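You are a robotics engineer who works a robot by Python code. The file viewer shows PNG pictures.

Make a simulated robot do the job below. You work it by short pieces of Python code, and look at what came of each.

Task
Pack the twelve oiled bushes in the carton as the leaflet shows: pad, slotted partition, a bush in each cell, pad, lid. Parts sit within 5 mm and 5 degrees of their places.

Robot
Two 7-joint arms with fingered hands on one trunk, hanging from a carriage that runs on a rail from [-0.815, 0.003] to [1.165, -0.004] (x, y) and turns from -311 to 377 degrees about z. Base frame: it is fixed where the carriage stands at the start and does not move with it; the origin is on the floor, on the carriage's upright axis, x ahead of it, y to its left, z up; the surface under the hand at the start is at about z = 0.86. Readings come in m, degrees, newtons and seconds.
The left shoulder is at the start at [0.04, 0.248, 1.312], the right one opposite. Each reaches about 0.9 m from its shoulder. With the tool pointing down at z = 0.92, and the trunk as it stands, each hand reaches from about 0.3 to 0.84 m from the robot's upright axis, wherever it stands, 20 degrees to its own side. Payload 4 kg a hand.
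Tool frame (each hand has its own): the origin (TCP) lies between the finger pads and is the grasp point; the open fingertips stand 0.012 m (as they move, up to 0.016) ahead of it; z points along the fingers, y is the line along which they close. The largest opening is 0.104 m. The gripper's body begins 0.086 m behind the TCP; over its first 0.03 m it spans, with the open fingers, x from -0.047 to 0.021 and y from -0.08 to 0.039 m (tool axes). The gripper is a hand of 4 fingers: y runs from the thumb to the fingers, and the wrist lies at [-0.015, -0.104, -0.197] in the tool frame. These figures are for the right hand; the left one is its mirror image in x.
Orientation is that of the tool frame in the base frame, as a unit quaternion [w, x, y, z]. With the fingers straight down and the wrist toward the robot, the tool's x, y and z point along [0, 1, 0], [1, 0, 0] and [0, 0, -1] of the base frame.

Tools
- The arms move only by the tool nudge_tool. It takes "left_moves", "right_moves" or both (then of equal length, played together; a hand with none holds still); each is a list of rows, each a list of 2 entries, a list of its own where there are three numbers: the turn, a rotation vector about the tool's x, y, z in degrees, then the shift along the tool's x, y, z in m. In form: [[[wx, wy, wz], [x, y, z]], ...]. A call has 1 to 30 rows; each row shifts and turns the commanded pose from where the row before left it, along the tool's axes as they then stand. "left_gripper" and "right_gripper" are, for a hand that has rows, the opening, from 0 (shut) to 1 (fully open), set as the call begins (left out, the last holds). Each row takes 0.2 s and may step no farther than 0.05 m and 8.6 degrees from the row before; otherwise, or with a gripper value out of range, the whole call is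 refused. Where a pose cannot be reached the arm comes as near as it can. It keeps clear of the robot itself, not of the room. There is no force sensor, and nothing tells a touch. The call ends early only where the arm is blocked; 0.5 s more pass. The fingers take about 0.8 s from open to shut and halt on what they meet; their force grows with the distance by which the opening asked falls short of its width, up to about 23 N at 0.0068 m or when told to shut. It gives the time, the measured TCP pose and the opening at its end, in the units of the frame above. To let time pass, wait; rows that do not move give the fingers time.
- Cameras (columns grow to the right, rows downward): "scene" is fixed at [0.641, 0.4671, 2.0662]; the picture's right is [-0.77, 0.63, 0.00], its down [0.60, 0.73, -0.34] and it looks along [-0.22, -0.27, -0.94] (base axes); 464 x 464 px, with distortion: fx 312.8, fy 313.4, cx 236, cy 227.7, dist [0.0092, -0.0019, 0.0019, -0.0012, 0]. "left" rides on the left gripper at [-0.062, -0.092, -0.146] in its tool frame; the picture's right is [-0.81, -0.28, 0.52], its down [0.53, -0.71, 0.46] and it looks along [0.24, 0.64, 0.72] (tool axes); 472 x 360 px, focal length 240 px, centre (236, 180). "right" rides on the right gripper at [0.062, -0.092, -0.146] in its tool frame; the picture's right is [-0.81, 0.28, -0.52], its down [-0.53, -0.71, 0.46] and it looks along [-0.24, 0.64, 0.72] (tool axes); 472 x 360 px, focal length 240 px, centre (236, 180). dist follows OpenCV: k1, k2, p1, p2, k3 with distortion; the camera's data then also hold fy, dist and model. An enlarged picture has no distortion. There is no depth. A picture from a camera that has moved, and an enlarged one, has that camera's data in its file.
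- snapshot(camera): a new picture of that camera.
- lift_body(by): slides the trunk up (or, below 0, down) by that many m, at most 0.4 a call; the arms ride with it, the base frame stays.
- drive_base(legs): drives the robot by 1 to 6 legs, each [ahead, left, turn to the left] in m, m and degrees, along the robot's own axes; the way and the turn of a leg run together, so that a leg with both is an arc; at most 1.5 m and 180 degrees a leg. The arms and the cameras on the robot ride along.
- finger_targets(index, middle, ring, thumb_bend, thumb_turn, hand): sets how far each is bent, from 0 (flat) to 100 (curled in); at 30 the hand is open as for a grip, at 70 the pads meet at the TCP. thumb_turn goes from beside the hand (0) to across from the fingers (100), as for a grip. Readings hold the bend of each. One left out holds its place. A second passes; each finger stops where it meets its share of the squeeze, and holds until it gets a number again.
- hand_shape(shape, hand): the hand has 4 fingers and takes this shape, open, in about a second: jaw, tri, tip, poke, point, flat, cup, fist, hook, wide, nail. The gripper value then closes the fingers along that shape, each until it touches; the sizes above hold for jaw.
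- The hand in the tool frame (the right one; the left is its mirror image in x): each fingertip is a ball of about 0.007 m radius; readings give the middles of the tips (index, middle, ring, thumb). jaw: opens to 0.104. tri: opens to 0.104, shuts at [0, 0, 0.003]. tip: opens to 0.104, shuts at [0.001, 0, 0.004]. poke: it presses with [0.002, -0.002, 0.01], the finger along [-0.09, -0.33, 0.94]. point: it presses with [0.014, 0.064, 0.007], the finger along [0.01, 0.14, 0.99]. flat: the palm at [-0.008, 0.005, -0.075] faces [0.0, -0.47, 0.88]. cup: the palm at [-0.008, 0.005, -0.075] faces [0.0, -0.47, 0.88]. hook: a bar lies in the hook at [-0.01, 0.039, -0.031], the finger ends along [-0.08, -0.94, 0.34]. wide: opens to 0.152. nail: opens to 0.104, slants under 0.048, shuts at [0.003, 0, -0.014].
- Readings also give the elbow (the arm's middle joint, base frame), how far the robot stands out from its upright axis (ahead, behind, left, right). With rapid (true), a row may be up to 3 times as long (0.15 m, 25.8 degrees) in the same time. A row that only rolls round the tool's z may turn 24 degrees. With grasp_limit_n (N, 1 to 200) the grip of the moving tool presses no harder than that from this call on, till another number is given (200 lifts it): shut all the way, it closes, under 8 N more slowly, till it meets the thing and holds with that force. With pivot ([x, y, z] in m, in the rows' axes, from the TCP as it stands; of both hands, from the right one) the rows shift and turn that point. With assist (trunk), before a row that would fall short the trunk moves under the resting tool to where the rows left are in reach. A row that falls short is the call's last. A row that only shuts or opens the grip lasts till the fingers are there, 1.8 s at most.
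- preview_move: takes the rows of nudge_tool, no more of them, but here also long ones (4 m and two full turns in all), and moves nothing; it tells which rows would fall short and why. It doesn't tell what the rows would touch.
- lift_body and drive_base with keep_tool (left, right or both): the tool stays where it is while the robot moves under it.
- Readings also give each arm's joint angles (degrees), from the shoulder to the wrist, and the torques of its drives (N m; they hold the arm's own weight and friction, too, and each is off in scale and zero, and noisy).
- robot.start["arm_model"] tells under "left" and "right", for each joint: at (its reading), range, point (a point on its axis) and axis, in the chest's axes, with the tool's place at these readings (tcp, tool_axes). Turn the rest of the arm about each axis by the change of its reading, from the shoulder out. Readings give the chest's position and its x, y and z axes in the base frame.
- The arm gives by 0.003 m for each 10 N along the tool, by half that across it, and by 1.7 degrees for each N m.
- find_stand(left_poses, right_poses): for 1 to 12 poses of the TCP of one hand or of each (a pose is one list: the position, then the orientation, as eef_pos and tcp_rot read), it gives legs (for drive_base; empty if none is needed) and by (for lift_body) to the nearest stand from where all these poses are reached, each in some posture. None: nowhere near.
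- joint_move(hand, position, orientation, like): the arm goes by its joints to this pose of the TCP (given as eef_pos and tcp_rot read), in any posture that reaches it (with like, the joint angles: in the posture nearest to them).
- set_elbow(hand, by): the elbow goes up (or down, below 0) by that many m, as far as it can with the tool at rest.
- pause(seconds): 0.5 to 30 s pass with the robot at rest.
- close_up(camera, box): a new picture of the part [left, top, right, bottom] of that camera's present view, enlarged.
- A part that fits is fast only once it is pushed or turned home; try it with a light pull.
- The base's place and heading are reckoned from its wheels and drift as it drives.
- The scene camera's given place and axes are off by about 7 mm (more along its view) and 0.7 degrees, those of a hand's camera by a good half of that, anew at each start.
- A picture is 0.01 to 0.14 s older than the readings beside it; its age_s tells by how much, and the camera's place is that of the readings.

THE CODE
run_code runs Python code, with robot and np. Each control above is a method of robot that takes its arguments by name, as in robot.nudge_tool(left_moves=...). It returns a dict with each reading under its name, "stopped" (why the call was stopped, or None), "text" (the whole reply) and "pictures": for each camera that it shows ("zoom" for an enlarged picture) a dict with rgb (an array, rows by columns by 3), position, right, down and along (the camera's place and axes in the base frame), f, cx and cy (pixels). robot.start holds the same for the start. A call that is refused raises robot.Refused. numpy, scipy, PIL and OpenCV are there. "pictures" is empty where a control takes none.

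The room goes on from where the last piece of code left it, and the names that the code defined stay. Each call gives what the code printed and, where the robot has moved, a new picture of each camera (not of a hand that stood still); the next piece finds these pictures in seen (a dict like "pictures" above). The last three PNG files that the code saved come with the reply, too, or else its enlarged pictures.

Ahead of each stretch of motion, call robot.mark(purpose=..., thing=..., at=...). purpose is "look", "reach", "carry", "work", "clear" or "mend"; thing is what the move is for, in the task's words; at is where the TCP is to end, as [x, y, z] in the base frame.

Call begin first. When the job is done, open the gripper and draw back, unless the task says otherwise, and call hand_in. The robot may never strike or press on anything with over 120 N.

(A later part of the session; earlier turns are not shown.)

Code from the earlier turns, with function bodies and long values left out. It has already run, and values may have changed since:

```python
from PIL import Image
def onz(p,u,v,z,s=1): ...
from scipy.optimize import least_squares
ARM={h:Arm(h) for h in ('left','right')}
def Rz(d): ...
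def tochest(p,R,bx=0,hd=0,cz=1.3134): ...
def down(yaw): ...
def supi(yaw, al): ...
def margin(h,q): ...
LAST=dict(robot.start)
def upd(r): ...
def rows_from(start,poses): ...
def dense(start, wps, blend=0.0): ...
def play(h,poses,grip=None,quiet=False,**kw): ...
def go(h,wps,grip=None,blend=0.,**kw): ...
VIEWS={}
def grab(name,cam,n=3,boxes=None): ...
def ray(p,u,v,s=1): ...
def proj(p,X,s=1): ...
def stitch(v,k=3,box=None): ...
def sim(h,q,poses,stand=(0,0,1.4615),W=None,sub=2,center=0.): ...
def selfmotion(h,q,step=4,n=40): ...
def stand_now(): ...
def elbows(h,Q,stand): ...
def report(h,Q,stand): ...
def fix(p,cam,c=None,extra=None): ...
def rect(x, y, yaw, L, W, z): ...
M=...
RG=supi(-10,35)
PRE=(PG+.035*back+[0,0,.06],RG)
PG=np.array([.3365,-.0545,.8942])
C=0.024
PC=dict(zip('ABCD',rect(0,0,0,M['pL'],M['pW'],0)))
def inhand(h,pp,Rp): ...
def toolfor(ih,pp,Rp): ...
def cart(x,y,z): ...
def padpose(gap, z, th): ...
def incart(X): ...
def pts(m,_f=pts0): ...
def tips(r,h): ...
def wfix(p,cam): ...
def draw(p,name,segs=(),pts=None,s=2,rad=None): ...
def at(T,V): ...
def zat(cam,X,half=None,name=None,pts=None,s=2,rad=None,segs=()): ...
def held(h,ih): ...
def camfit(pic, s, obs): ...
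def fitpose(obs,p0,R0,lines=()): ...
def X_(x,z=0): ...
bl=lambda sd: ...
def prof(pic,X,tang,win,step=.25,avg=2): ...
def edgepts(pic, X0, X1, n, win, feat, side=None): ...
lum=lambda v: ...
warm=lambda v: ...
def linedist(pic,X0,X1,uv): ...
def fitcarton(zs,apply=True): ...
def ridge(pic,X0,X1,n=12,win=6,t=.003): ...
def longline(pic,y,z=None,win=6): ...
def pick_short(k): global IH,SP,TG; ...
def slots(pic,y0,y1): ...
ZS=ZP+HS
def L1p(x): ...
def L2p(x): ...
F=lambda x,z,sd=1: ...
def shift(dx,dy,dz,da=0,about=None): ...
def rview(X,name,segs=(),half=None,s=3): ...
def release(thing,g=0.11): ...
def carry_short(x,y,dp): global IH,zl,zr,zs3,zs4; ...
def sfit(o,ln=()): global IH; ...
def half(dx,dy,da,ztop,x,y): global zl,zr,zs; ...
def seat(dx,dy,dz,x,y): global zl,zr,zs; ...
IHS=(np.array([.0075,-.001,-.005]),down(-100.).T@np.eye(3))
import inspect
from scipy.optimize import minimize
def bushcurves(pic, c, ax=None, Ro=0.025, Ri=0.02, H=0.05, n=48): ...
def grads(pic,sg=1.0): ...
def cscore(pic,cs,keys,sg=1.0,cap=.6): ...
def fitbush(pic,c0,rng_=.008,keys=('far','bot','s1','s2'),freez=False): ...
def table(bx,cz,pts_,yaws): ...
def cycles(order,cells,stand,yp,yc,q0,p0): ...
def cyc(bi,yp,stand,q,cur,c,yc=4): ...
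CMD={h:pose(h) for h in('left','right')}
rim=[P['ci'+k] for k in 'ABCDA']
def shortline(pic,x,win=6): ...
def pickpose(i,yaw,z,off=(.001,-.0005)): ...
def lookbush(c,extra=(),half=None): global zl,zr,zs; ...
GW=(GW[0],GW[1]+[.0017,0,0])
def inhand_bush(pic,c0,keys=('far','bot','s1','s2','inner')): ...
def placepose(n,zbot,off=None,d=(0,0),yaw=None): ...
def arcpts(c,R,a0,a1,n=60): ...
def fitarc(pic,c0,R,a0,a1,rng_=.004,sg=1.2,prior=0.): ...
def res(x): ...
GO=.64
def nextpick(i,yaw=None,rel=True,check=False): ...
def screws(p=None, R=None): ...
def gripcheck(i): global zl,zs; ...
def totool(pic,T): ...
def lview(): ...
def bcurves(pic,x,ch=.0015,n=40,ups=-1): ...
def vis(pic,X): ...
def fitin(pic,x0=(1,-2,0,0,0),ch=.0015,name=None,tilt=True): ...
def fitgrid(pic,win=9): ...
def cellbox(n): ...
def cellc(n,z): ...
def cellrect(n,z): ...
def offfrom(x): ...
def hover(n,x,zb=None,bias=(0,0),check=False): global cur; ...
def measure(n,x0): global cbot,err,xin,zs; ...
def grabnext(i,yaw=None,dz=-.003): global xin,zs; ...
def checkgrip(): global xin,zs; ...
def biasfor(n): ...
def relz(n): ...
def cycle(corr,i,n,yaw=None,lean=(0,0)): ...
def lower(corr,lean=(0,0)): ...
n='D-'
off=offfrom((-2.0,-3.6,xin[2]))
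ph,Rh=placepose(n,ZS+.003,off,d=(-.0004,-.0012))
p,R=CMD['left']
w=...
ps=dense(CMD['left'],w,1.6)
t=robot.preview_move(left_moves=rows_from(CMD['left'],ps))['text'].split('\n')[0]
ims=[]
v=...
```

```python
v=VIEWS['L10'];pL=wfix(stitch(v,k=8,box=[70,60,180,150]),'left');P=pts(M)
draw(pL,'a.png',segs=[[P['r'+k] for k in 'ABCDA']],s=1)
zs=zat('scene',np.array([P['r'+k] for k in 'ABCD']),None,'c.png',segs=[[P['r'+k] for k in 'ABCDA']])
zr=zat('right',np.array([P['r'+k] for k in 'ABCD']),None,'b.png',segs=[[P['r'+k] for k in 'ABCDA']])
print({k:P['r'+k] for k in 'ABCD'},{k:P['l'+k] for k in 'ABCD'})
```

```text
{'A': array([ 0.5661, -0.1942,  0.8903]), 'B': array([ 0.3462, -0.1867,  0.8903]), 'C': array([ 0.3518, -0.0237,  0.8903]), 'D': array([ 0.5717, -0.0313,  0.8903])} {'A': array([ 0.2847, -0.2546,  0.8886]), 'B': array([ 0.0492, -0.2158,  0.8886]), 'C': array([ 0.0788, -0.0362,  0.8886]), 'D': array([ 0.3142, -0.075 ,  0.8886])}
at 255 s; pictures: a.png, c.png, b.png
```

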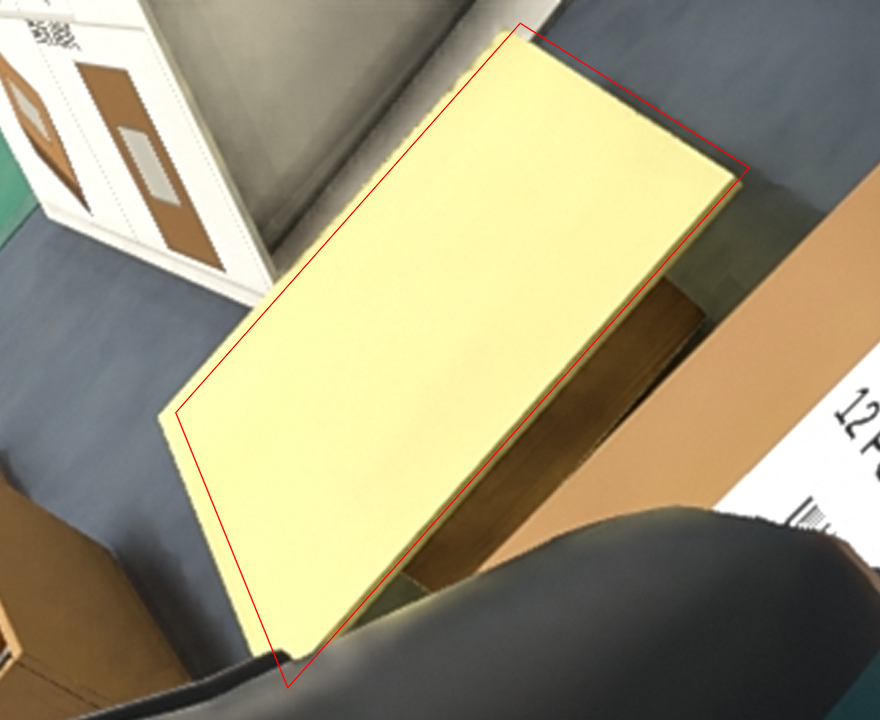

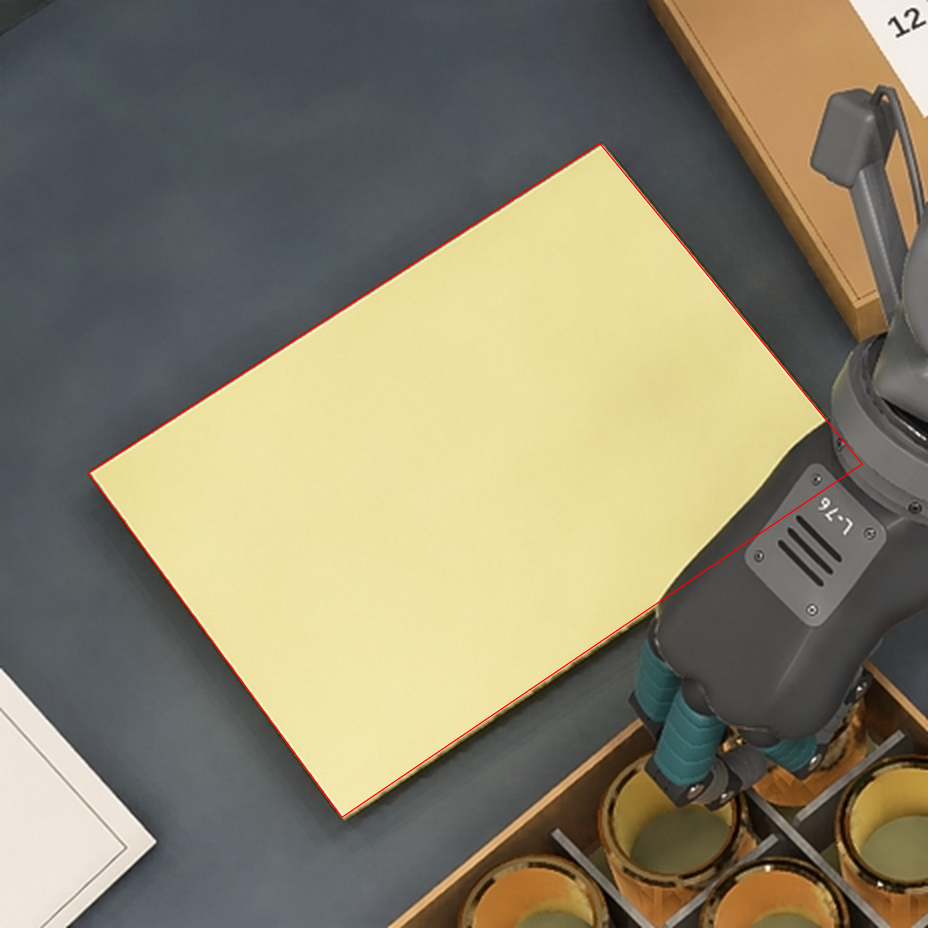

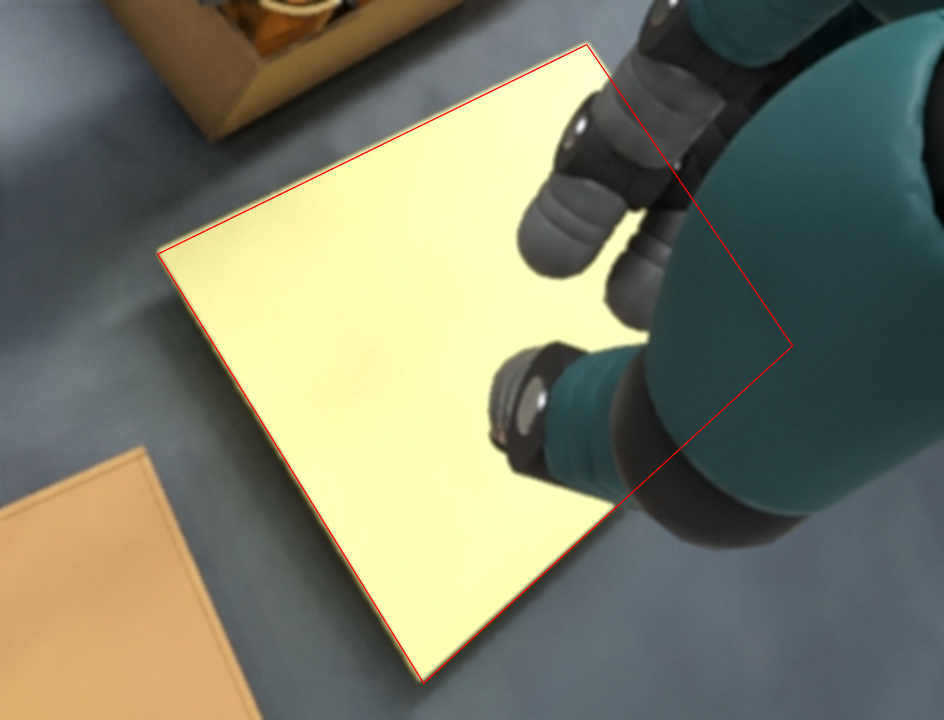

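```python
pL2=camfit(pL,1,[(P['rA'],507,29),(P['rB'],737,176),(P['rD'],159,417)])
def f(x):
    q=fix(pL,'left',np.r_[0,0,0,x]);return np.concatenate([proj(q,X,1)[0]-[u,v] for X,u,v in [(P['rA'],507,29),(P['rB'],737,176),(P['rD'],159,417)]])
so=least_squares(f,np.zeros(3));pL2=fix(pL,'left',np.r_[0,0,0,so.x]);print(np.degrees(so.x),so.fun)
Rp2=Rz(M['ryaw']);cp2=np.array([M['rx'],M['ry'],.8903])
b1=onz(pL2,705,316,M['z0']);b2=onz(pL2,598,443,M['z0']);print('block foot',Rp2.T@(b1-cp2),Rp2.T@(b2-cp2))
o,d=ray(pL2,402,573);t=(b1[0]+.002-o[0])/d[0];print('other end',Rp2.T@(o+d*t-cp2))
S=stand_now();print(S)
qR_=np.array(LAST['right_joint angles'])
for al in (36,39):
  RG2=supi(-10,al);PG2=cp2+Rp2@[-.110+.0135,.0815-.026,.001]
  for cz in (S[2],1.46):
    st=(S[0],S[1],cz)
    for nm,(p,R) in dict(pre=(PG2+Rz(-10)@[-.035,0,.06],RG2),grasp=(PG2,RG2),place=(cart(-.1125-.029+.0135,.0555,.926),supi(-6,25))).items():
        pc,Rc=tochest(p,R,*st);q,e=ARM['right'].ik(pc,Rc,[-25,0,-40,114,-29,-81,-133],iters=80)
        Q=selfmotion('right',q,step=8,n=8);E=elbows('right',Q,st)
        print(al,round(cz,2),nm,'e %.4f'%e,[(round(float(e_[1]),2),int(margin('right',q_))) for q_,e_ in zip(Q,E)][::2],np.round(q))
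print(PG2)
```

```text
cam [ 0.2 -1.3 -0.   1.8  5.8 -0.2] [-0.1 -0.4 -0.6 -0.7  1.2  0.8]
[ 0.2964  0.4323 -0.169 ] [ 0.5097  0.6409 -0.3923 -0.6606 -0.1568 -0.0462]
block foot [-0.0755 -0.0535 -0.0297] [-0.079  -0.0109 -0.0297]
other end [-0.0769  0.046  -0.0162]
(-0.0248, np.float64(0.16042776338628537), 1.537)
36 1.54 pre e 0.0000 [(-0.32, 36), (-0.31, 36), (-0.28, 33), (-0.25, 27), (-0.21, 20), (-0.17, 12), (-0.13, 3)] [ -15.   -3.  -35.   95.  -24.  -72. -133.]
36 1.54 grasp e 0.0000 [(-0.3, 37), (-0.29, 34), (-0.27, 30), (-0.24, 24), (-0.21, 18), (-0.17, 11), (-0.13, 3)] [  -8.   -5.  -32.   79.  -21.  -63. -131.]
36 1.54 place e 0.0000 [(-0.11, 2), (-0.11, 3), (-0.11, 3), (-0.11, 3), (-0.1, 2)] [ 18. -21. -69.  42. -20. -62. -95.]
36 1.46 pre e 0.0000 [(-0.33, 24), (-0.31, 24), (-0.28, 25), (-0.25, 26), (-0.21, 19), (-0.17, 11), (-0.12, 2)] [ -17.   -4.  -36.  108.  -25.  -84. -137.]
36 1.46 grasp e 0.0000 [(-0.32, 35), (-0.3, 35), (-0.28, 32), (-0.25, 26), (-0.21, 18), (-0.17, 10), (-0.12, 2)] [ -12.   -4.  -32.   95.  -21.  -75. -136.]
36 1.46 place e 0.0000 [(-0.15, 11), (-0.15, 10), (-0.14, 8), (-0.13, 5), (-0.11, 2)] [   5.  -21.  -53.   64.  -34.  -72. -113.]
39 1.54 pre e 0.0000 [(-0.32, 35), (-0.3, 35), (-0.28, 32), (-0.25, 26), (-0.21, 19), (-0.17, 11), (-0.13, 2)] [ -15.   -4.  -34.   95.  -21.  -75. -135.]
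39 1.54 grasp e 0.0000 [(-0.3, 37), (-0.29, 34), (-0.26, 29), (-0.24, 24), (-0.2, 17), (-0.17, 10), (-0.13, 2)] [  -7.   -5.  -31.   79.  -19.  -65. -134.]
39 1.54 place e 0.0000 [(-0.11, 2), (-0.11, 3), (-0.11, 3), (-0.11, 3), (-0.1, 2)] [ 18. -21. -69.  42. -20. -62. -95.]
39 1.46 pre e 0.0000 [(-0.33, 23), (-0.31, 23), (-0.28, 23), (-0.24, 25), (-0.2, 18), (-0.16, 9)] [ -16.   -5.  -35.  108.  -22.  -86. -139.]
39 1.46 grasp e 0.0000 [(-0.32, 34), (-0.3, 33), (-0.28, 31), (-0.24, 25), (-0.2, 17), (-0.16, 9), (-0.12, 1)] [ -11.   -5.  -31.   95.  -19.  -78. -138.]
39 1.46 place e 0.0000 [(-0.15, 11), (-0.15, 10), (-0.14, 8), (-0.13, 5), (-0.11, 2)] [   5.  -21.  -53.   64.  -34.  -72. -113.]
[ 0.3644 -0.0502  0.8913]
at 255 s; pictures: none, as the robot has not moved
```

```python
release('oiled bush',GO)
p,R=CMD['left'];WAIT=(np.array([.37,.355,1.115]),down(-15))
robot.mark(purpose='clear',thing='oiled bush',at=WAIT[0].tolist())
go('left',[(p+[0,0,.045],R,.022),WAIT+(.045,)],blend=1.8)
zs=zat('scene',np.array(rim),None);fitcarton(zs);fitgrid(zs,5)
def ringfit(pic,c0):
    cs=lambda c:{'a':arcpts(c,.0235,0,360,72),'b':arcpts(c,.0215,0,360,72),'c':arcpts(c-[0,0,.0015],.025,0,360,72),'d':arcpts(c-[0,0,.0015],.02,0,360,72)}
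    g=np.arange(-.004,.0041,.0005);b=max((cscore(pic,cs(c0+[x,y,0]),'abcd',1.),x,y) for x in g for y in g);c1=c0+[b[1],b[2],0]
    so=minimize(lambda x:-cscore(pic,cs(c1+np.r_[x,0]*1e-3),'abcd',.8),[0,0],method='Nelder-Mead',options=dict(initial_simplex=[[0,0],[.3,0],[0,.3]],xatol=.03))
    return c1+np.r_[so.x,0]*1e-3
SEAT={}
for j,y in zip('+0-',(.057,0,-.057)):
    row=[]
    for i,x in zip('ABCD',(.0855,.0285,-.0285,-.0855)):
        c=ringfit(zs,cart(x,y,.9166));SEAT[i+j]=c;row.append(np.round((incart(c)[0][:2]-[x,y])*1e3,1).tolist())
    print(j,row)
draw(zs,'c.png',segs=[arcpts(c,.0235,0,360) for c in SEAT.values()],s=2)
zl=zat('left',np.array(rim),None);draw(zl,'a.png',segs=[rim]+[arcpts(c,.0235,0,360) for c in SEAT.values()],s=2)
zr=zat('right',np.array(rim),None);draw(zr,'b.png',segs=[rim]+[arcpts(c,.0235,0,360) for c in SEAT.values()],s=2)
```

```text
left t=259.5 pos [0.3705 0.3554 1.1142] err mm [ 0.5  0.4 -0.8] deg [0.11 0.23 0.2 ] w 0.0687 q [-25.5, 86.5, -13.9, 123.8, 31.4, -30.1, 48.9] elbow [0.0291, 0.5743, 1.4982] chest [-0.0247, 0.0001, 1.5373] stopped None
carton [0.5148 0.1051 3.7721 0.2279 0.171 ] shift mm [0. 0.] n [30, 30, 30, 30] rms 0.03
x 56.0 -2.3 (40/44); x -0.8 -1.7 (45/47); x -57.6 -1.2 (37/39); y 28.3 -0.7 (51/57); y -28.5 -2.0 (48/56); 
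+ [[-4.4, -2.8], [-2.3, -0.2], [-3.3, 2.3], [-1.8, -1.9]]
0 [[-2.5, -3.8], [-0.7, -1.4], [-1.4, -1.8], [-1.4, 1.8]]
- [[-1.5, -2.2], [-0.7, 0.0], [-2.3, 2.9], [-1.8, 3.8]]
at 259 s; pictures: scene, left, c.png, a.png, b.png
```

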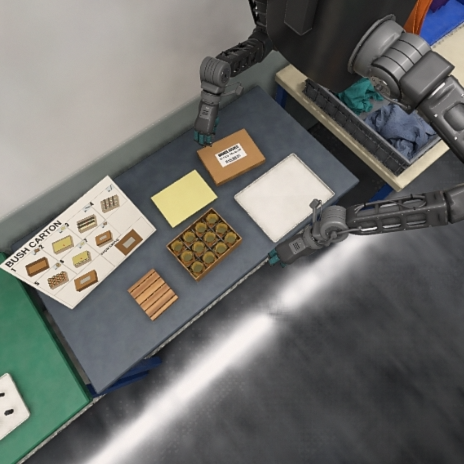

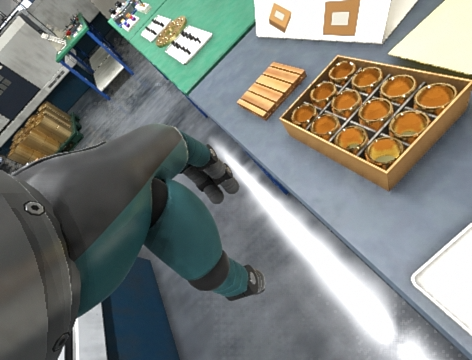

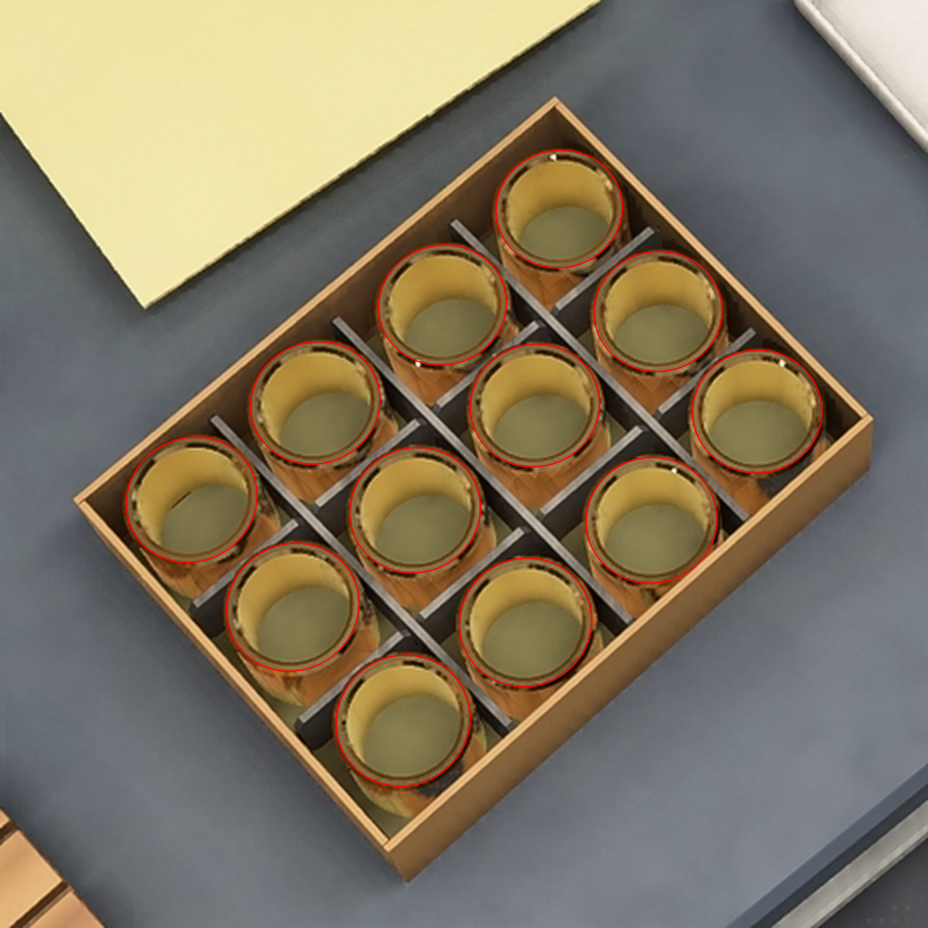

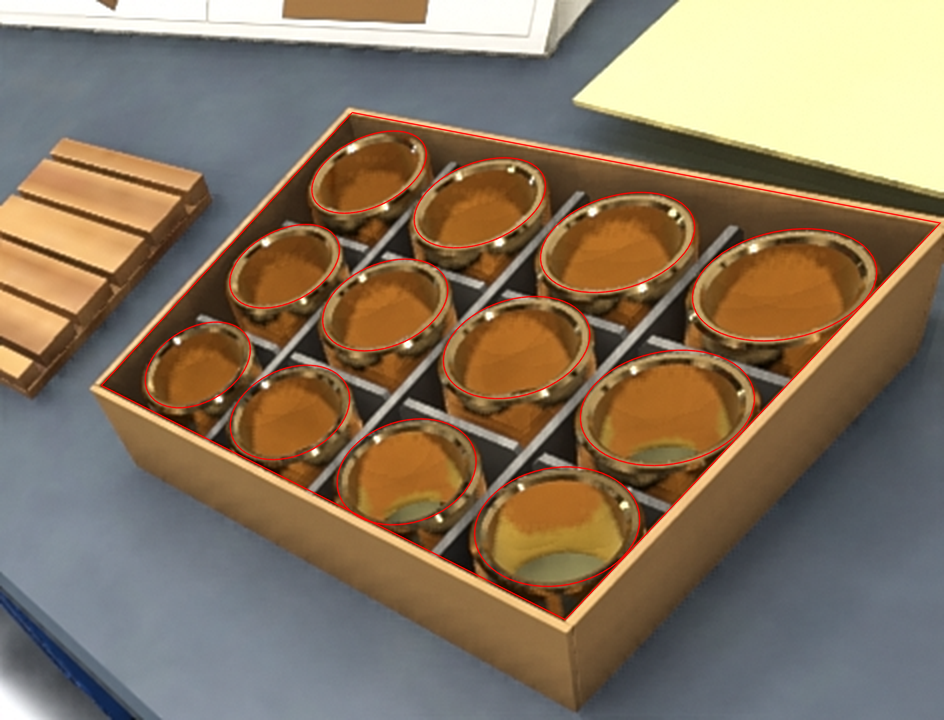

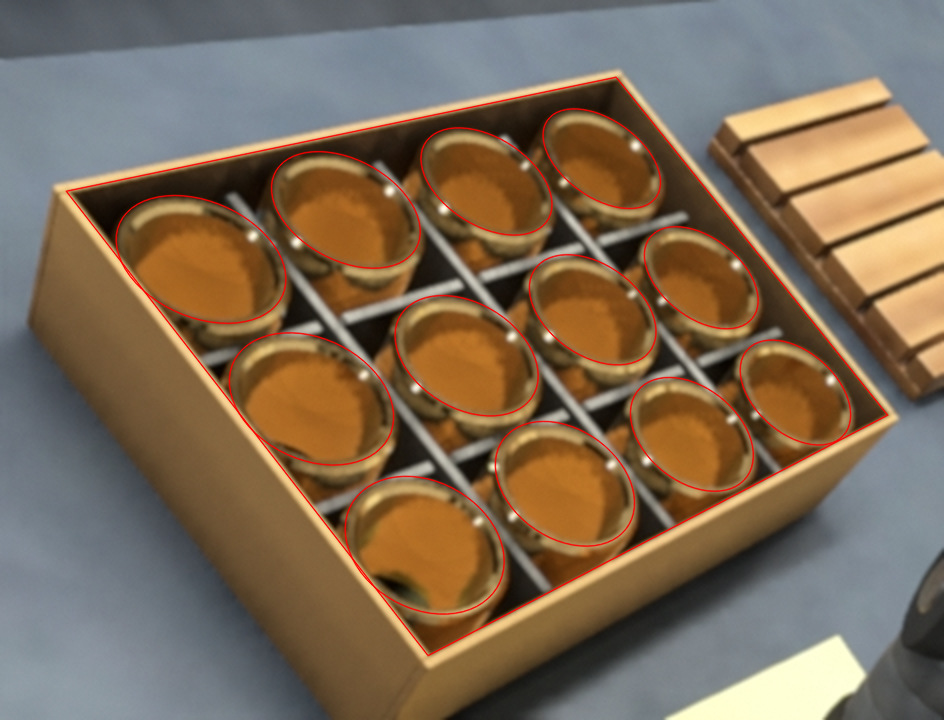

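```python
def seats(names=None,show=True):
    ims=[]
    for j,y in zip('+0-',(.057,0,-.057)):
        for i,x in zip('ABCD',(.0855,.0285,-.0285,-.0855)):
            if names and i+j not in names:continue
            pic=zat('scene',np.array([cart(x,y,.9166)]),half=19);c=ringfit(pic,SEAT[i+j]);SEAT[i+j]=c;e=(incart(c)[0][:2]-[x,y])*1e3
            print(i+j,np.round(e,1),'%.1f'%np.linalg.norm(e),end=' | ')
            draw(pic,'t.png',segs=[arcpts(c,.0235,0,360)[k:k+2] for k in range(0,58,3)],s=2);u,v=proj(pic,c,2)[0].astype(int);ims.append(np.array(Image.open('t.png'))[v-190:v+190,u-190:u+190])
        print()
    if show and len(ims)==12:Image.fromarray(np.vstack([np.hstack(ims[k:k+4]) for k in(0,4,8)])).save('c.png')
seats()
```

```text
A+ [-4.5 -3.2] 5.5 | B+ [-2.3 -0.4] 2.4 | C+ [-3.3  2.3] 4.0 | D+ [-1.8 -2.1] 2.7 | 
A0 [-2.6 -4.1] 4.8 | B0 [-0.7 -1.6] 1.8 | C0 [-1.3 -2.1] 2.5 | D0 [-1.5  1.5] 2.1 | 
A- [-1.6 -2.3] 2.8 | B- [-0.6 -0.1] 0.6 | C- [-2.2  2.5] 3.4 | D- [-1.8  3.4] 3.8 |
at 259 s; pictures: t.png, c.png
```

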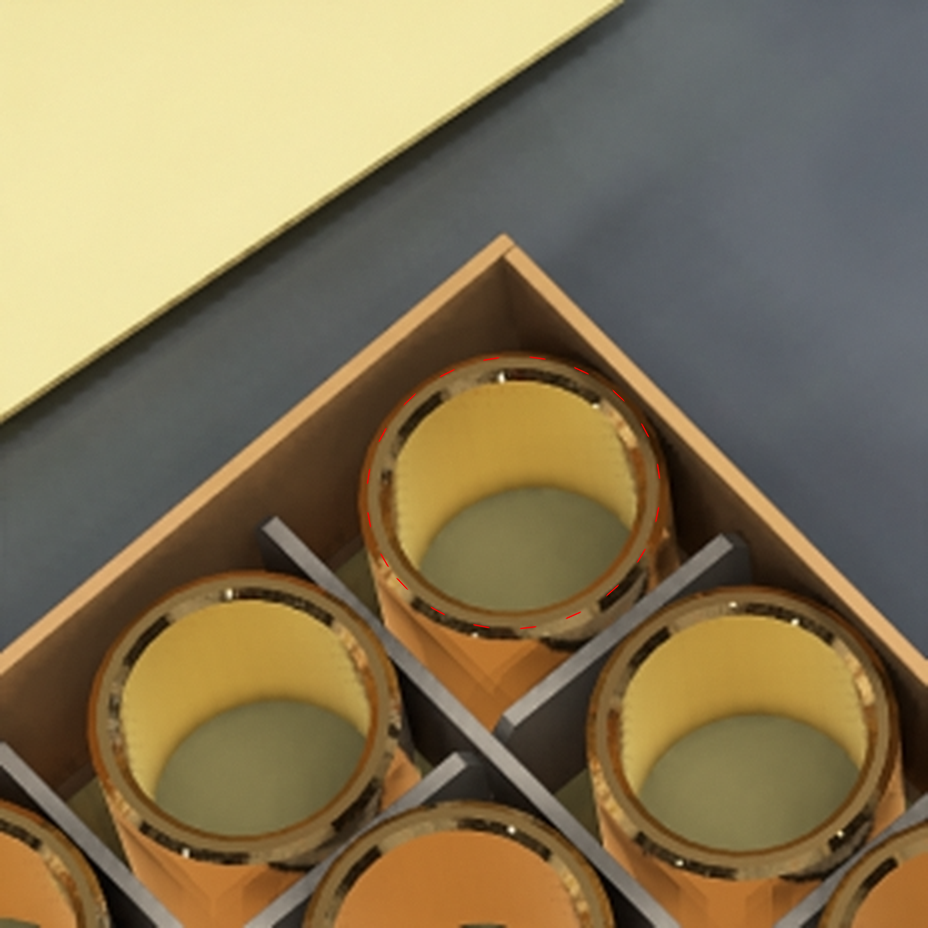

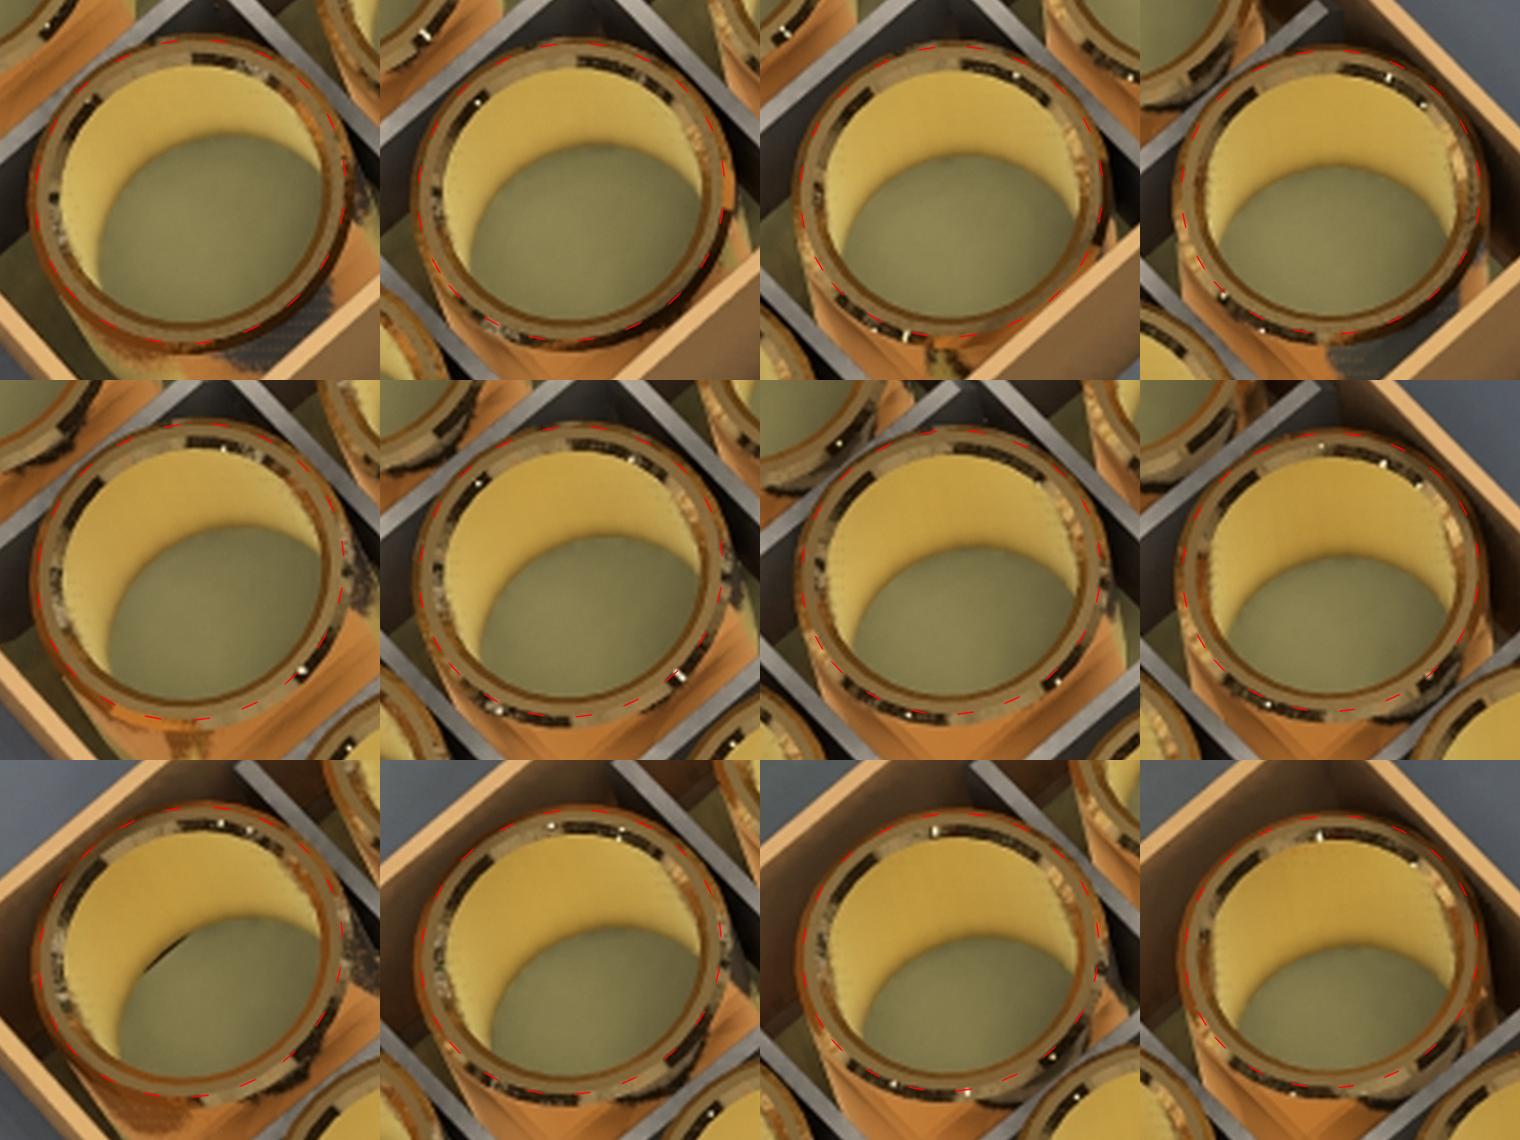

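```python
robot.mark(purpose='mend',thing='oiled bush',at=(SEAT['A+']+[0,0,-.002]).tolist())
upd(robot.hand_shape(shape='poke',hand='left'));print(LAST['left_fingertips'],LAST['left_bend'])
TIP=np.array([-.002,-.002,.003]);RP=down(-15);HOFF=np.array([.001,.0013,0])
def tipat(X):return np.array(X)-RP@TIP-HOFF
def pushplan(n,goal):
    c=SEAT[n];g=cart(*goal,c[2]);u=(g-c);u[2]=0;u/=np.linalg.norm(u);z=np.array([0,0,-.0045])
    return c+u*.005+z,g+u*.013+z,u
a0,a1,u=pushplan('A+',(.0860,.0575))
ps=dense(CMD['left'],[(tipat(a0+[0,0,.06]),RP,.045),(tipat(a0+[0,0,.02]),RP,.02)],1.5)
print(robot.preview_move(left_moves=rows_from(CMD['left'],ps))['text'].split('\n')[0])
play('left',ps);print(LAST['left_fingertips'])
def looktip(n):
    global zl,zs,zr
    T=tips(LAST,'left');X=np.array([SEAT[n]]);sg=[arcpts(c,.0235,0,360) for c in SEAT.values()]
    zl=zat('left',X,half=80);draw(zl,'a.png',segs=sg,pts=T,rad=.007,s=2)
    zr=zat('right',X+[0,0,.01],half=40);draw(zr,'b.png',segs=sg,pts=T,rad=.007,s=2)
    zs=zat('scene',X,half=24);draw(zs,'c.png',segs=sg,pts=T,rad=.007,s=2)
looktip('A+');print(screws()[:2])
```

```text
[[-0.0023, -0.0016, 0.0019], [0.0094, -0.0027, -0.0457], [0.0253, -0.0069, -0.0506], [-0.0143, 0.0022, -0.0386]] [71.0, 91.0, 92.0, 100.0, 87.0]
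every row is in reach
left t=263.9 pos [0.5973 0.1692 0.9344] err mm [-0.   1.8 -0.7] deg [-0.07  0.09  0.03] w 0.0003 q [30.3, 15.9, -42.8, 52.8, 26.0, -33.9, 11.7] elbow [0.1954, 0.3188, 1.275] chest [-0.0247, 0.0002, 1.5373] stopped None
[[-0.0023, -0.0016, 0.0019], [0.0088, -0.0043, -0.0467], [0.0248, -0.0076, -0.0547], [-0.0068, -0.0026, -0.0406]]
(array([0.   , 0.003, 0.   ]), np.float64(25.904512916687963))
at 264 s; pictures: scene, left, a.png, b.png, c.png
```

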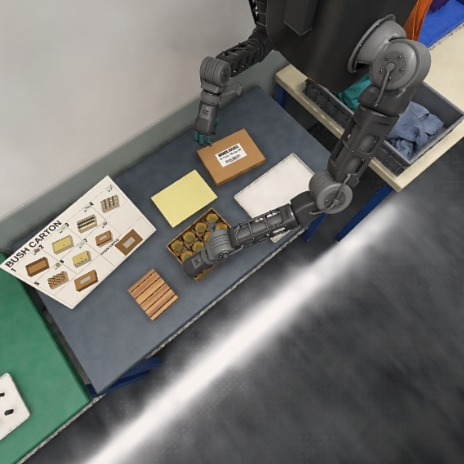

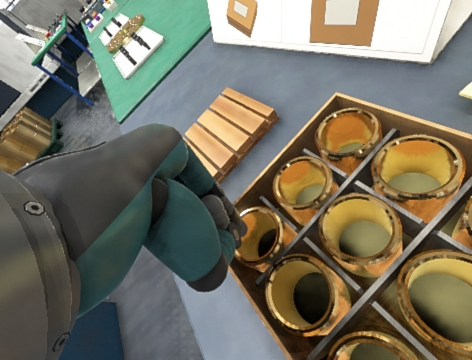

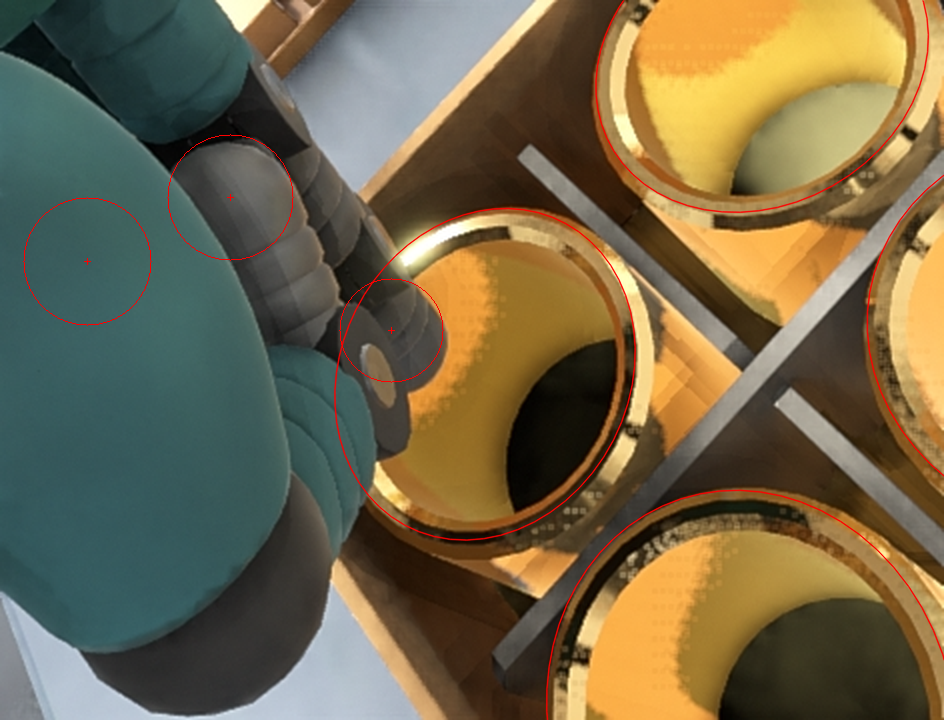

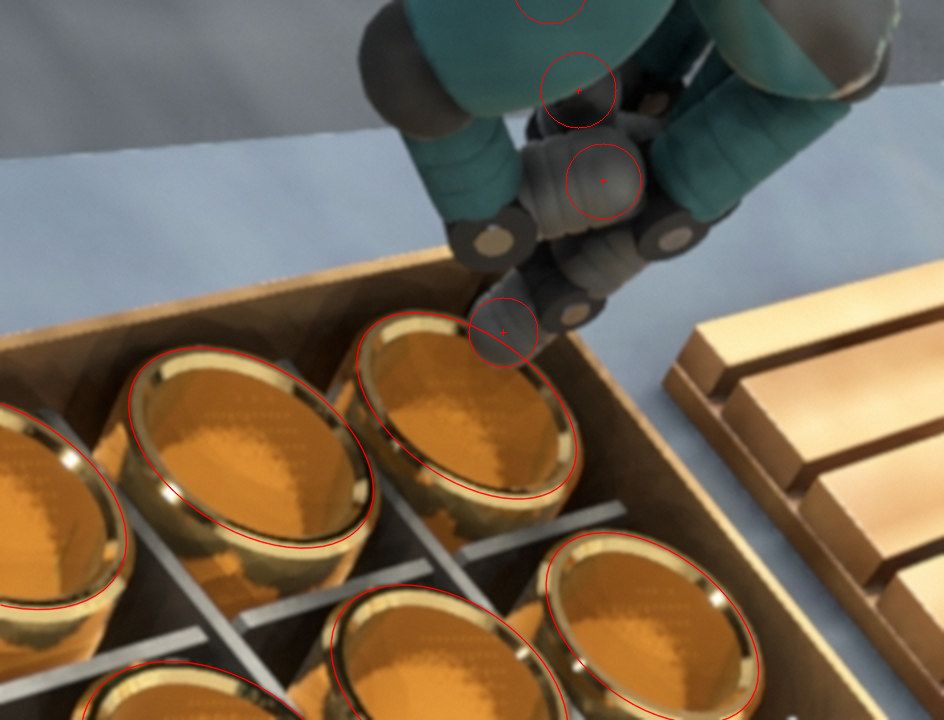

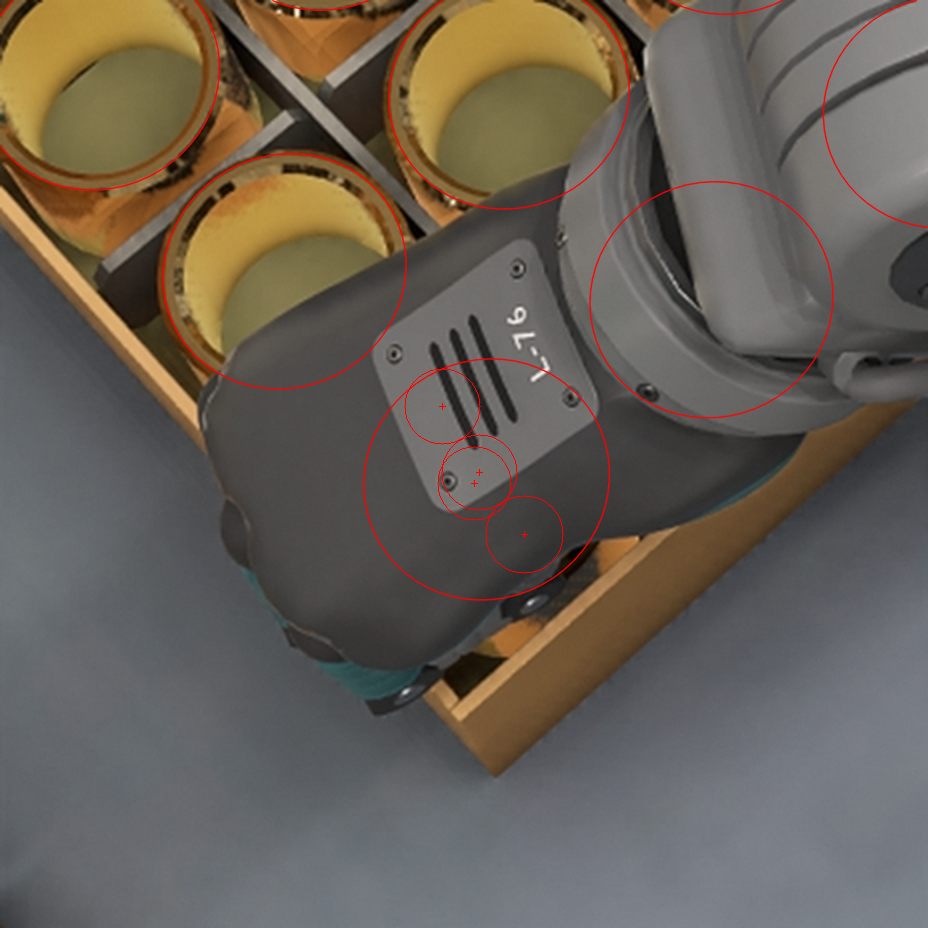

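```python
TIP=np.array([-.0023,-.0018,.0025]);HOFF=np.array([.0005,.0022,0])
a0,a1,u=pushplan('A+',(.0858,.0573));b0,b1,v=pushplan('A0',(.0855,-.0002))
up=np.array([0,0,.023])
w1=[(tipat(a0),RP,.011),(tipat(a1-u*.006),RP,.005),(tipat(a1),RP,.003)]
ps=dense(CMD['left'],w1,0)
ps+=[ps[-1]]
ps+=dense(ps[-1],[(tipat(a1-u*.005),RP,.005),(tipat(a1-u*.006+up),RP,.013),(tipat(b0+up),RP,.022),(tipat(b0),RP,.011),(tipat(b1-v*.006),RP,.005),(tipat(b1),RP,.003)],.4)
ps+=[ps[-1]]
ps+=dense(ps[-1],[(tipat(b1-v*.005),RP,.005),(tipat(b1-v*.006+up*1.4),RP,.015)],.4)
n1=len(ps);WAIT=(np.array([.39,.345,1.10]),down(-15))
ps2=dense(ps[-1],[WAIT+(.045,)],1)
print(n1,len(ps2))
robot.mark(purpose='mend',thing='oiled bush',at=tipat(b1).tolist())
r=play('left',ps)
if not r['stopped']:
    zl=zat('left',np.array([SEAT['A+'],SEAT['A0']]),half=110);draw(zl,'a.png',segs=[arcpts(c,.0235,0,360) for c in SEAT.values()],s=2)
    zr=zat('right',np.array([SEAT['A+'],SEAT['A0']]),half=40);draw(zr,'b.png',segs=[arcpts(c,.0235,0,360) for c in SEAT.values()],s=2)
    for n,g in (('A+',(.0855,.057)),('A0',(.0855,0)),('B+',(.0262,.0566)),('A-',(.0839,-.0593))):
        c=ringfit(zr,cart(*g,.9166));print(n,np.round(incart(c)[0][:2]*1e3,1),np.round(incart(SEAT[n])[0][:2]*1e3,1))
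```

```text
24 9
left t=269.1 pos [0.606  0.1185 0.947 ] err mm [0.6 2.4 0.2] deg [-0.07  0.09  0.03] w 0.0003 q [32.7, 11.0, -44.4, 51.4, 20.2, -36.5, 17.6] elbow [0.2078, 0.2871, 1.277] chest [-0.0234, 0.0008, 1.5367] stopped None
A+ [87.9 57.3] [81.  53.8]
A0 [87.2 -1. ] [82.9 -4.1]
B+ [27.2 57.3] [26.2 56.6]
A- [ 85.4 -58.8] [ 83.9 -59.3]
at 269 s; pictures: scene, left, a.png, b.png
```

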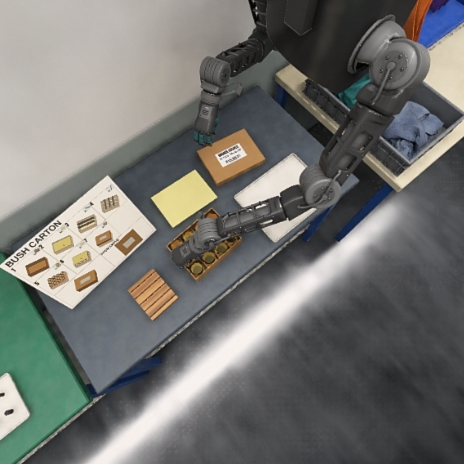

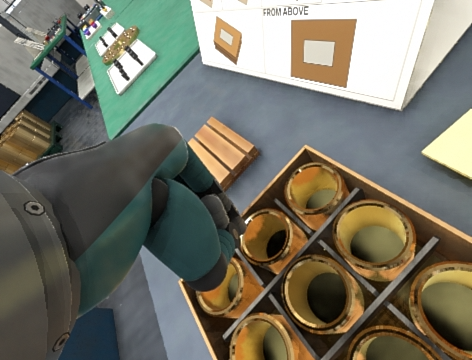

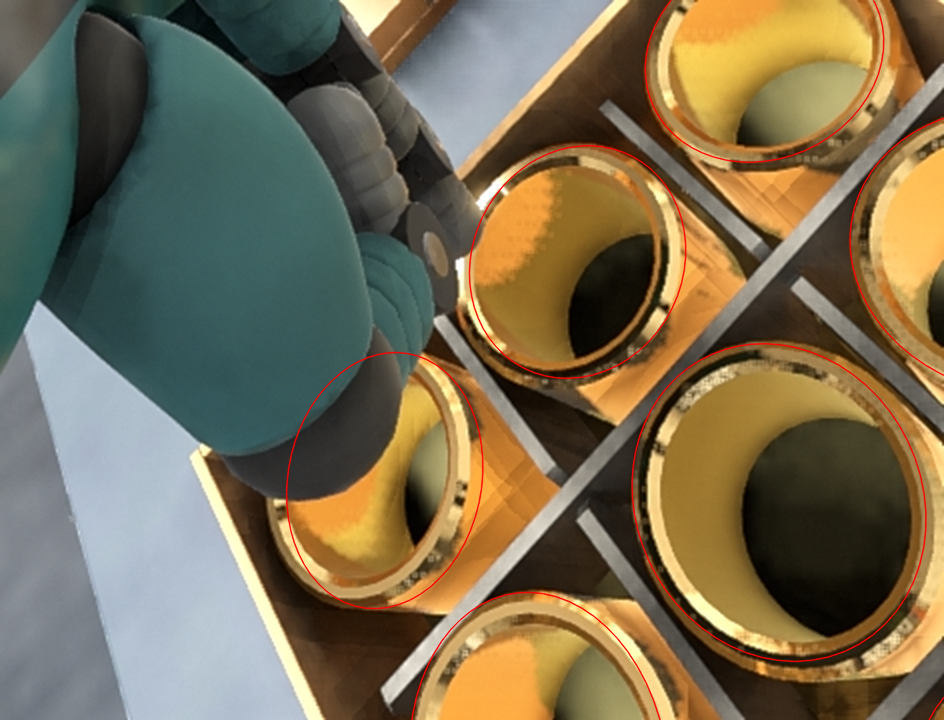

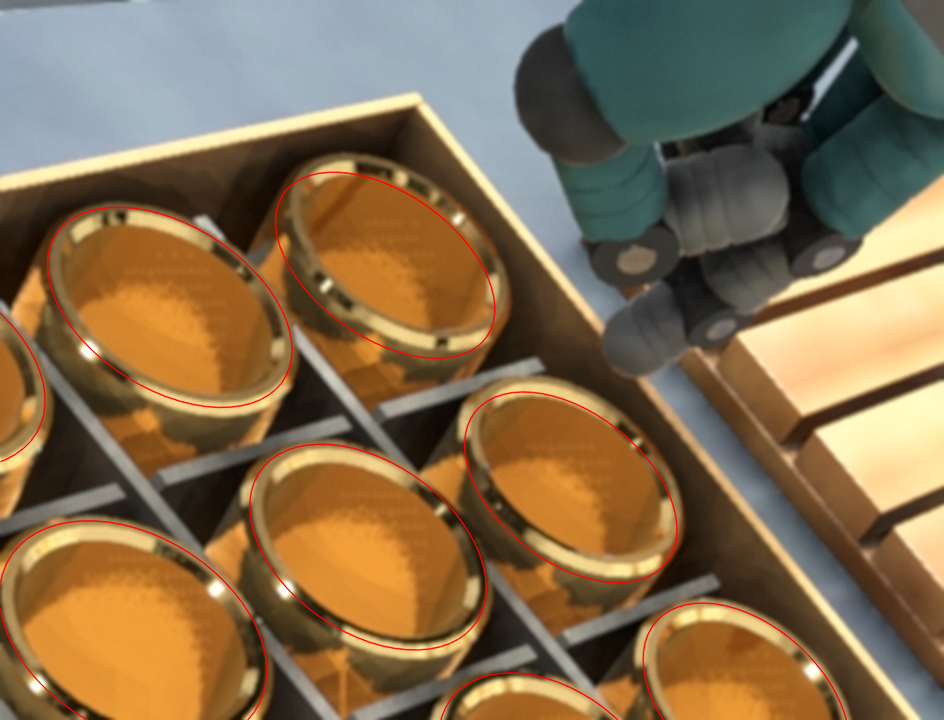

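```python
robot.mark(purpose='clear',thing='oiled bush',at=WAIT[0].tolist())
play('left',ps2)
SEAT['A+']=cart(.0862,.0568,.9166);SEAT['A0']=cart(.0858,-.0015,.9166)
zs=zat('scene',np.array(rim),None);fitcarton(zs);fitgrid(zs,5);seats(show=False);draw(zs,'c.png',segs=[arcpts(c,.0235,0,360) for c in SEAT.values()],s=2)
S=stand_now();S2=(S[0],S[1],S[2]-.085)
RG2=supi(-10,38);PG2=cp2+Rp2@[-.110+.0135,.0815-.026,.001];back=Rz(-10)@[-1,0,0]
PRE2=PG2+back*.033+[0,0,.06]
pc,Rc=tochest(PRE2,RG2,*S2);q,e=ARM['right'].ik(pc,Rc,[-25,0,-40,114,-29,-81,-133],iters=80)
Q=selfmotion('right',q,step=6,n=10);E=elbows('right',Q,S2)
qR_=np.array(LAST['right_joint angles'])
HP=np.array([[.006,.013,.011],[-.028,.013,.007],[0,-.014,.01],[-.011,.053,-.03],[0,-.04,-.016],[.062,-.092,-.146]])
for q_,e_ in zip(Q,E):
    Qi=qR_+np.linspace(0,1,25)[:,None]*(q_-qR_);Ei=elbows('right',Qi,S2)
    W_=np.array([Rz(S2[1])@(ARM['right'].fk(x)[0][:,None]+ARM['right'].fk(x)[1]@HP.T) for x in Qi])+np.array([S2[0],0,S2[2]])[None,:,None]
    tail=dense((PRE2,RG2),[(PG2+back*.027,RG2,.015),(PG2,RG2,.008),(PG2+[0,0,.09],supi(-10,18),.015),(cart(-.128,.0555,.95),supi(-6,18),.035)])
    Qt=sim('right',q_,tail,S2,center=C)
    print(np.round(q_).astype(int),'elb %.2f path min elb y %.3f; hand zmin %.3f y %.2f..%.2f'%(e_[1],Ei[:,1].min(),W_[:,2].min(),W_[:,1].min(),W_[:,1].max()),'|',report('right',Qt,S2)[:60])
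```

```text
left t=271.4 pos [0.3937 0.3478 1.1021] err mm [3.7 2.8 2.1] deg [-0.16  0.02 -0.13] w 0.0003 q [-14.3, 74.9, -19.5, 119.3, 37.6, -36.0, 34.2] elbow [0.0173, 0.5585, 1.4389] chest [-0.0234, 0.0007, 1.5368] stopped None
carton [0.5148 0.1051 3.7711 0.2279 0.171 ] shift mm [0.02 0.01] n [30, 30, 30, 30] rms 0.03
x 56.0 -2.2 (46/46); x -0.8 -1.7 (45/47); x -57.6 -1.2 (36/40); y 28.3 -0.7 (57/60); y -28.5 -2.0 (53/59); 
A+ [ 1.  -0.6] 1.1 | B+ [-2.3 -0.4] 2.4 | C+ [-3.3  2.3] 4.0 | D+ [-1.8 -2. ] 2.7 | 
A0 [ 0.3 -1.6] 1.7 | B0 [-0.7 -1.6] 1.8 | C0 [-1.3 -2.1] 2.5 | D0 [-1.5  1.5] 2.1 | 
A- [-1.5 -2.3] 2.7 | B- [-0.6 -0. ] 0.6 | C- [-2.2  2.6] 3.4 | D- [-1.8  3.4] 3.8 | 
[   9   19  -61  109    2  -93 -107] elb -0.33 path min elb y -0.326; hand zmin 0.928 y -0.13..0.02 | min elbow y -0.348 z 1.143, min margin 12 at 19 [ 25 -11 -82
[   6   17  -58  109    0  -93 -110] elb -0.32 path min elb y -0.318; hand zmin 0.928 y -0.13..0.02 | min elbow y -0.345 z 1.138, min margin 12 at 19 [ 24 -11 -81
[   3   15  -55  109   -3  -93 -114] elb -0.31 path min elb y -0.309; hand zmin 0.928 y -0.13..0.01 | min elbow y -0.342 z 1.135, min margin 12 at 19 [ 23 -11 -79
[   0   13  -53  109   -5  -92 -117] elb -0.30 path min elb y -0.299; hand zmin 0.928 y -0.13..0.00 | min elbow y -0.339 z 1.131, min margin 11 at 19 [ 22 -12 -78
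[  -2   11  -50  109   -8  -92 -120] elb -0.29 path min elb y -0.288; hand zmin 0.928 y -0.13..-0.00 | min elbow y -0.335 z 1.129, min margin 11 at 19 [ 20 -12 -76
[  -5    9  -47  109  -10  -91 -123] elb -0.28 path min elb y -0.276; hand zmin 0.928 y -0.13..-0.01 | min elbow y -0.331 z 1.128, min margin 11 at 19 [ 19 -12 -75
[  -8    6  -45  109  -13  -91 -126] elb -0.26 path min elb y -0.269; hand zmin 0.928 y -0.13..-0.01 | min elbow y -0.327 z 1.127, min margin 10 at 19 [ 18 -13 -74
[ -10    4  -42  109  -16  -90 -129] elb -0.25 path min elb y -0.269; hand zmin 0.928 y -0.13..-0.02 | min elbow y -0.322 z 1.127, min margin 10 at 19 [ 17 -13 -72
[ -12    1  -40  109  -18  -89 -132] elb -0.24 path min elb y -0.269; hand zmin 0.928 y -0.13..-0.02 | min elbow y -0.317 z 1.126, min margin 10 at 19 [ 16 -13 -71
[ -15   -2  -38  109  -21  -88 -136] elb -0.22 path min elb y -0.269; hand zmin 0.928 y -0.13..-0.02 | min elbow y -0.311 z 1.126, min margin 9 at 19 [  14  -14  -
[ -17   -5  -35  109  -23  -87 -139] elb -0.20 path min elb y -0.269; hand zmin 0.928 y -0.14..-0.02 | min elbow y -0.305 z 1.126, min margin 9 at 19 [  13  -14  -
[ -19   -8  -33  109  -26  -85 -142] elb -0.19 path min elb y -0.269; hand zmin 0.928 y -0.14..-0.02 | min elbow y -0.299 z 1.126, min margin 8 at 19 [  12  -15  -
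[ -21  -11  -31  109  -28  -84 -145] elb -0.17 path min elb y -0.269; hand zmin 0.928 y -0.14..-0.02 | min elbow y -0.292 z 1.126, min margin 8 at 19 [  11  -15  -
[ -23  -14  -29  109  -31  -82 -148] elb -0.16 path min elb y -0.269; hand zmin 0.928 y -0.15..-0.02 | min elbow y -0.284 z 1.126, min margin 7 at 19 [  10  -16  -
[ -25  -17  -27  109  -33  -80 -151] elb -0.14 path min elb y -0.269; hand zmin 0.928 y -0.15..-0.02 | min elbow y -0.276 z 1.126, min margin 7 at 19 [   8  -16  -
[ -26  -21  -25  109  -35  -78 -154] elb -0.12 path min elb y -0.269; hand zmin 0.928 y -0.15..-0.02 | min elbow y -0.268 z 1.127, min margin 5 at 0 [ -25  -18  -2
at 271 s; pictures: scene, left, t.png, c.png
```

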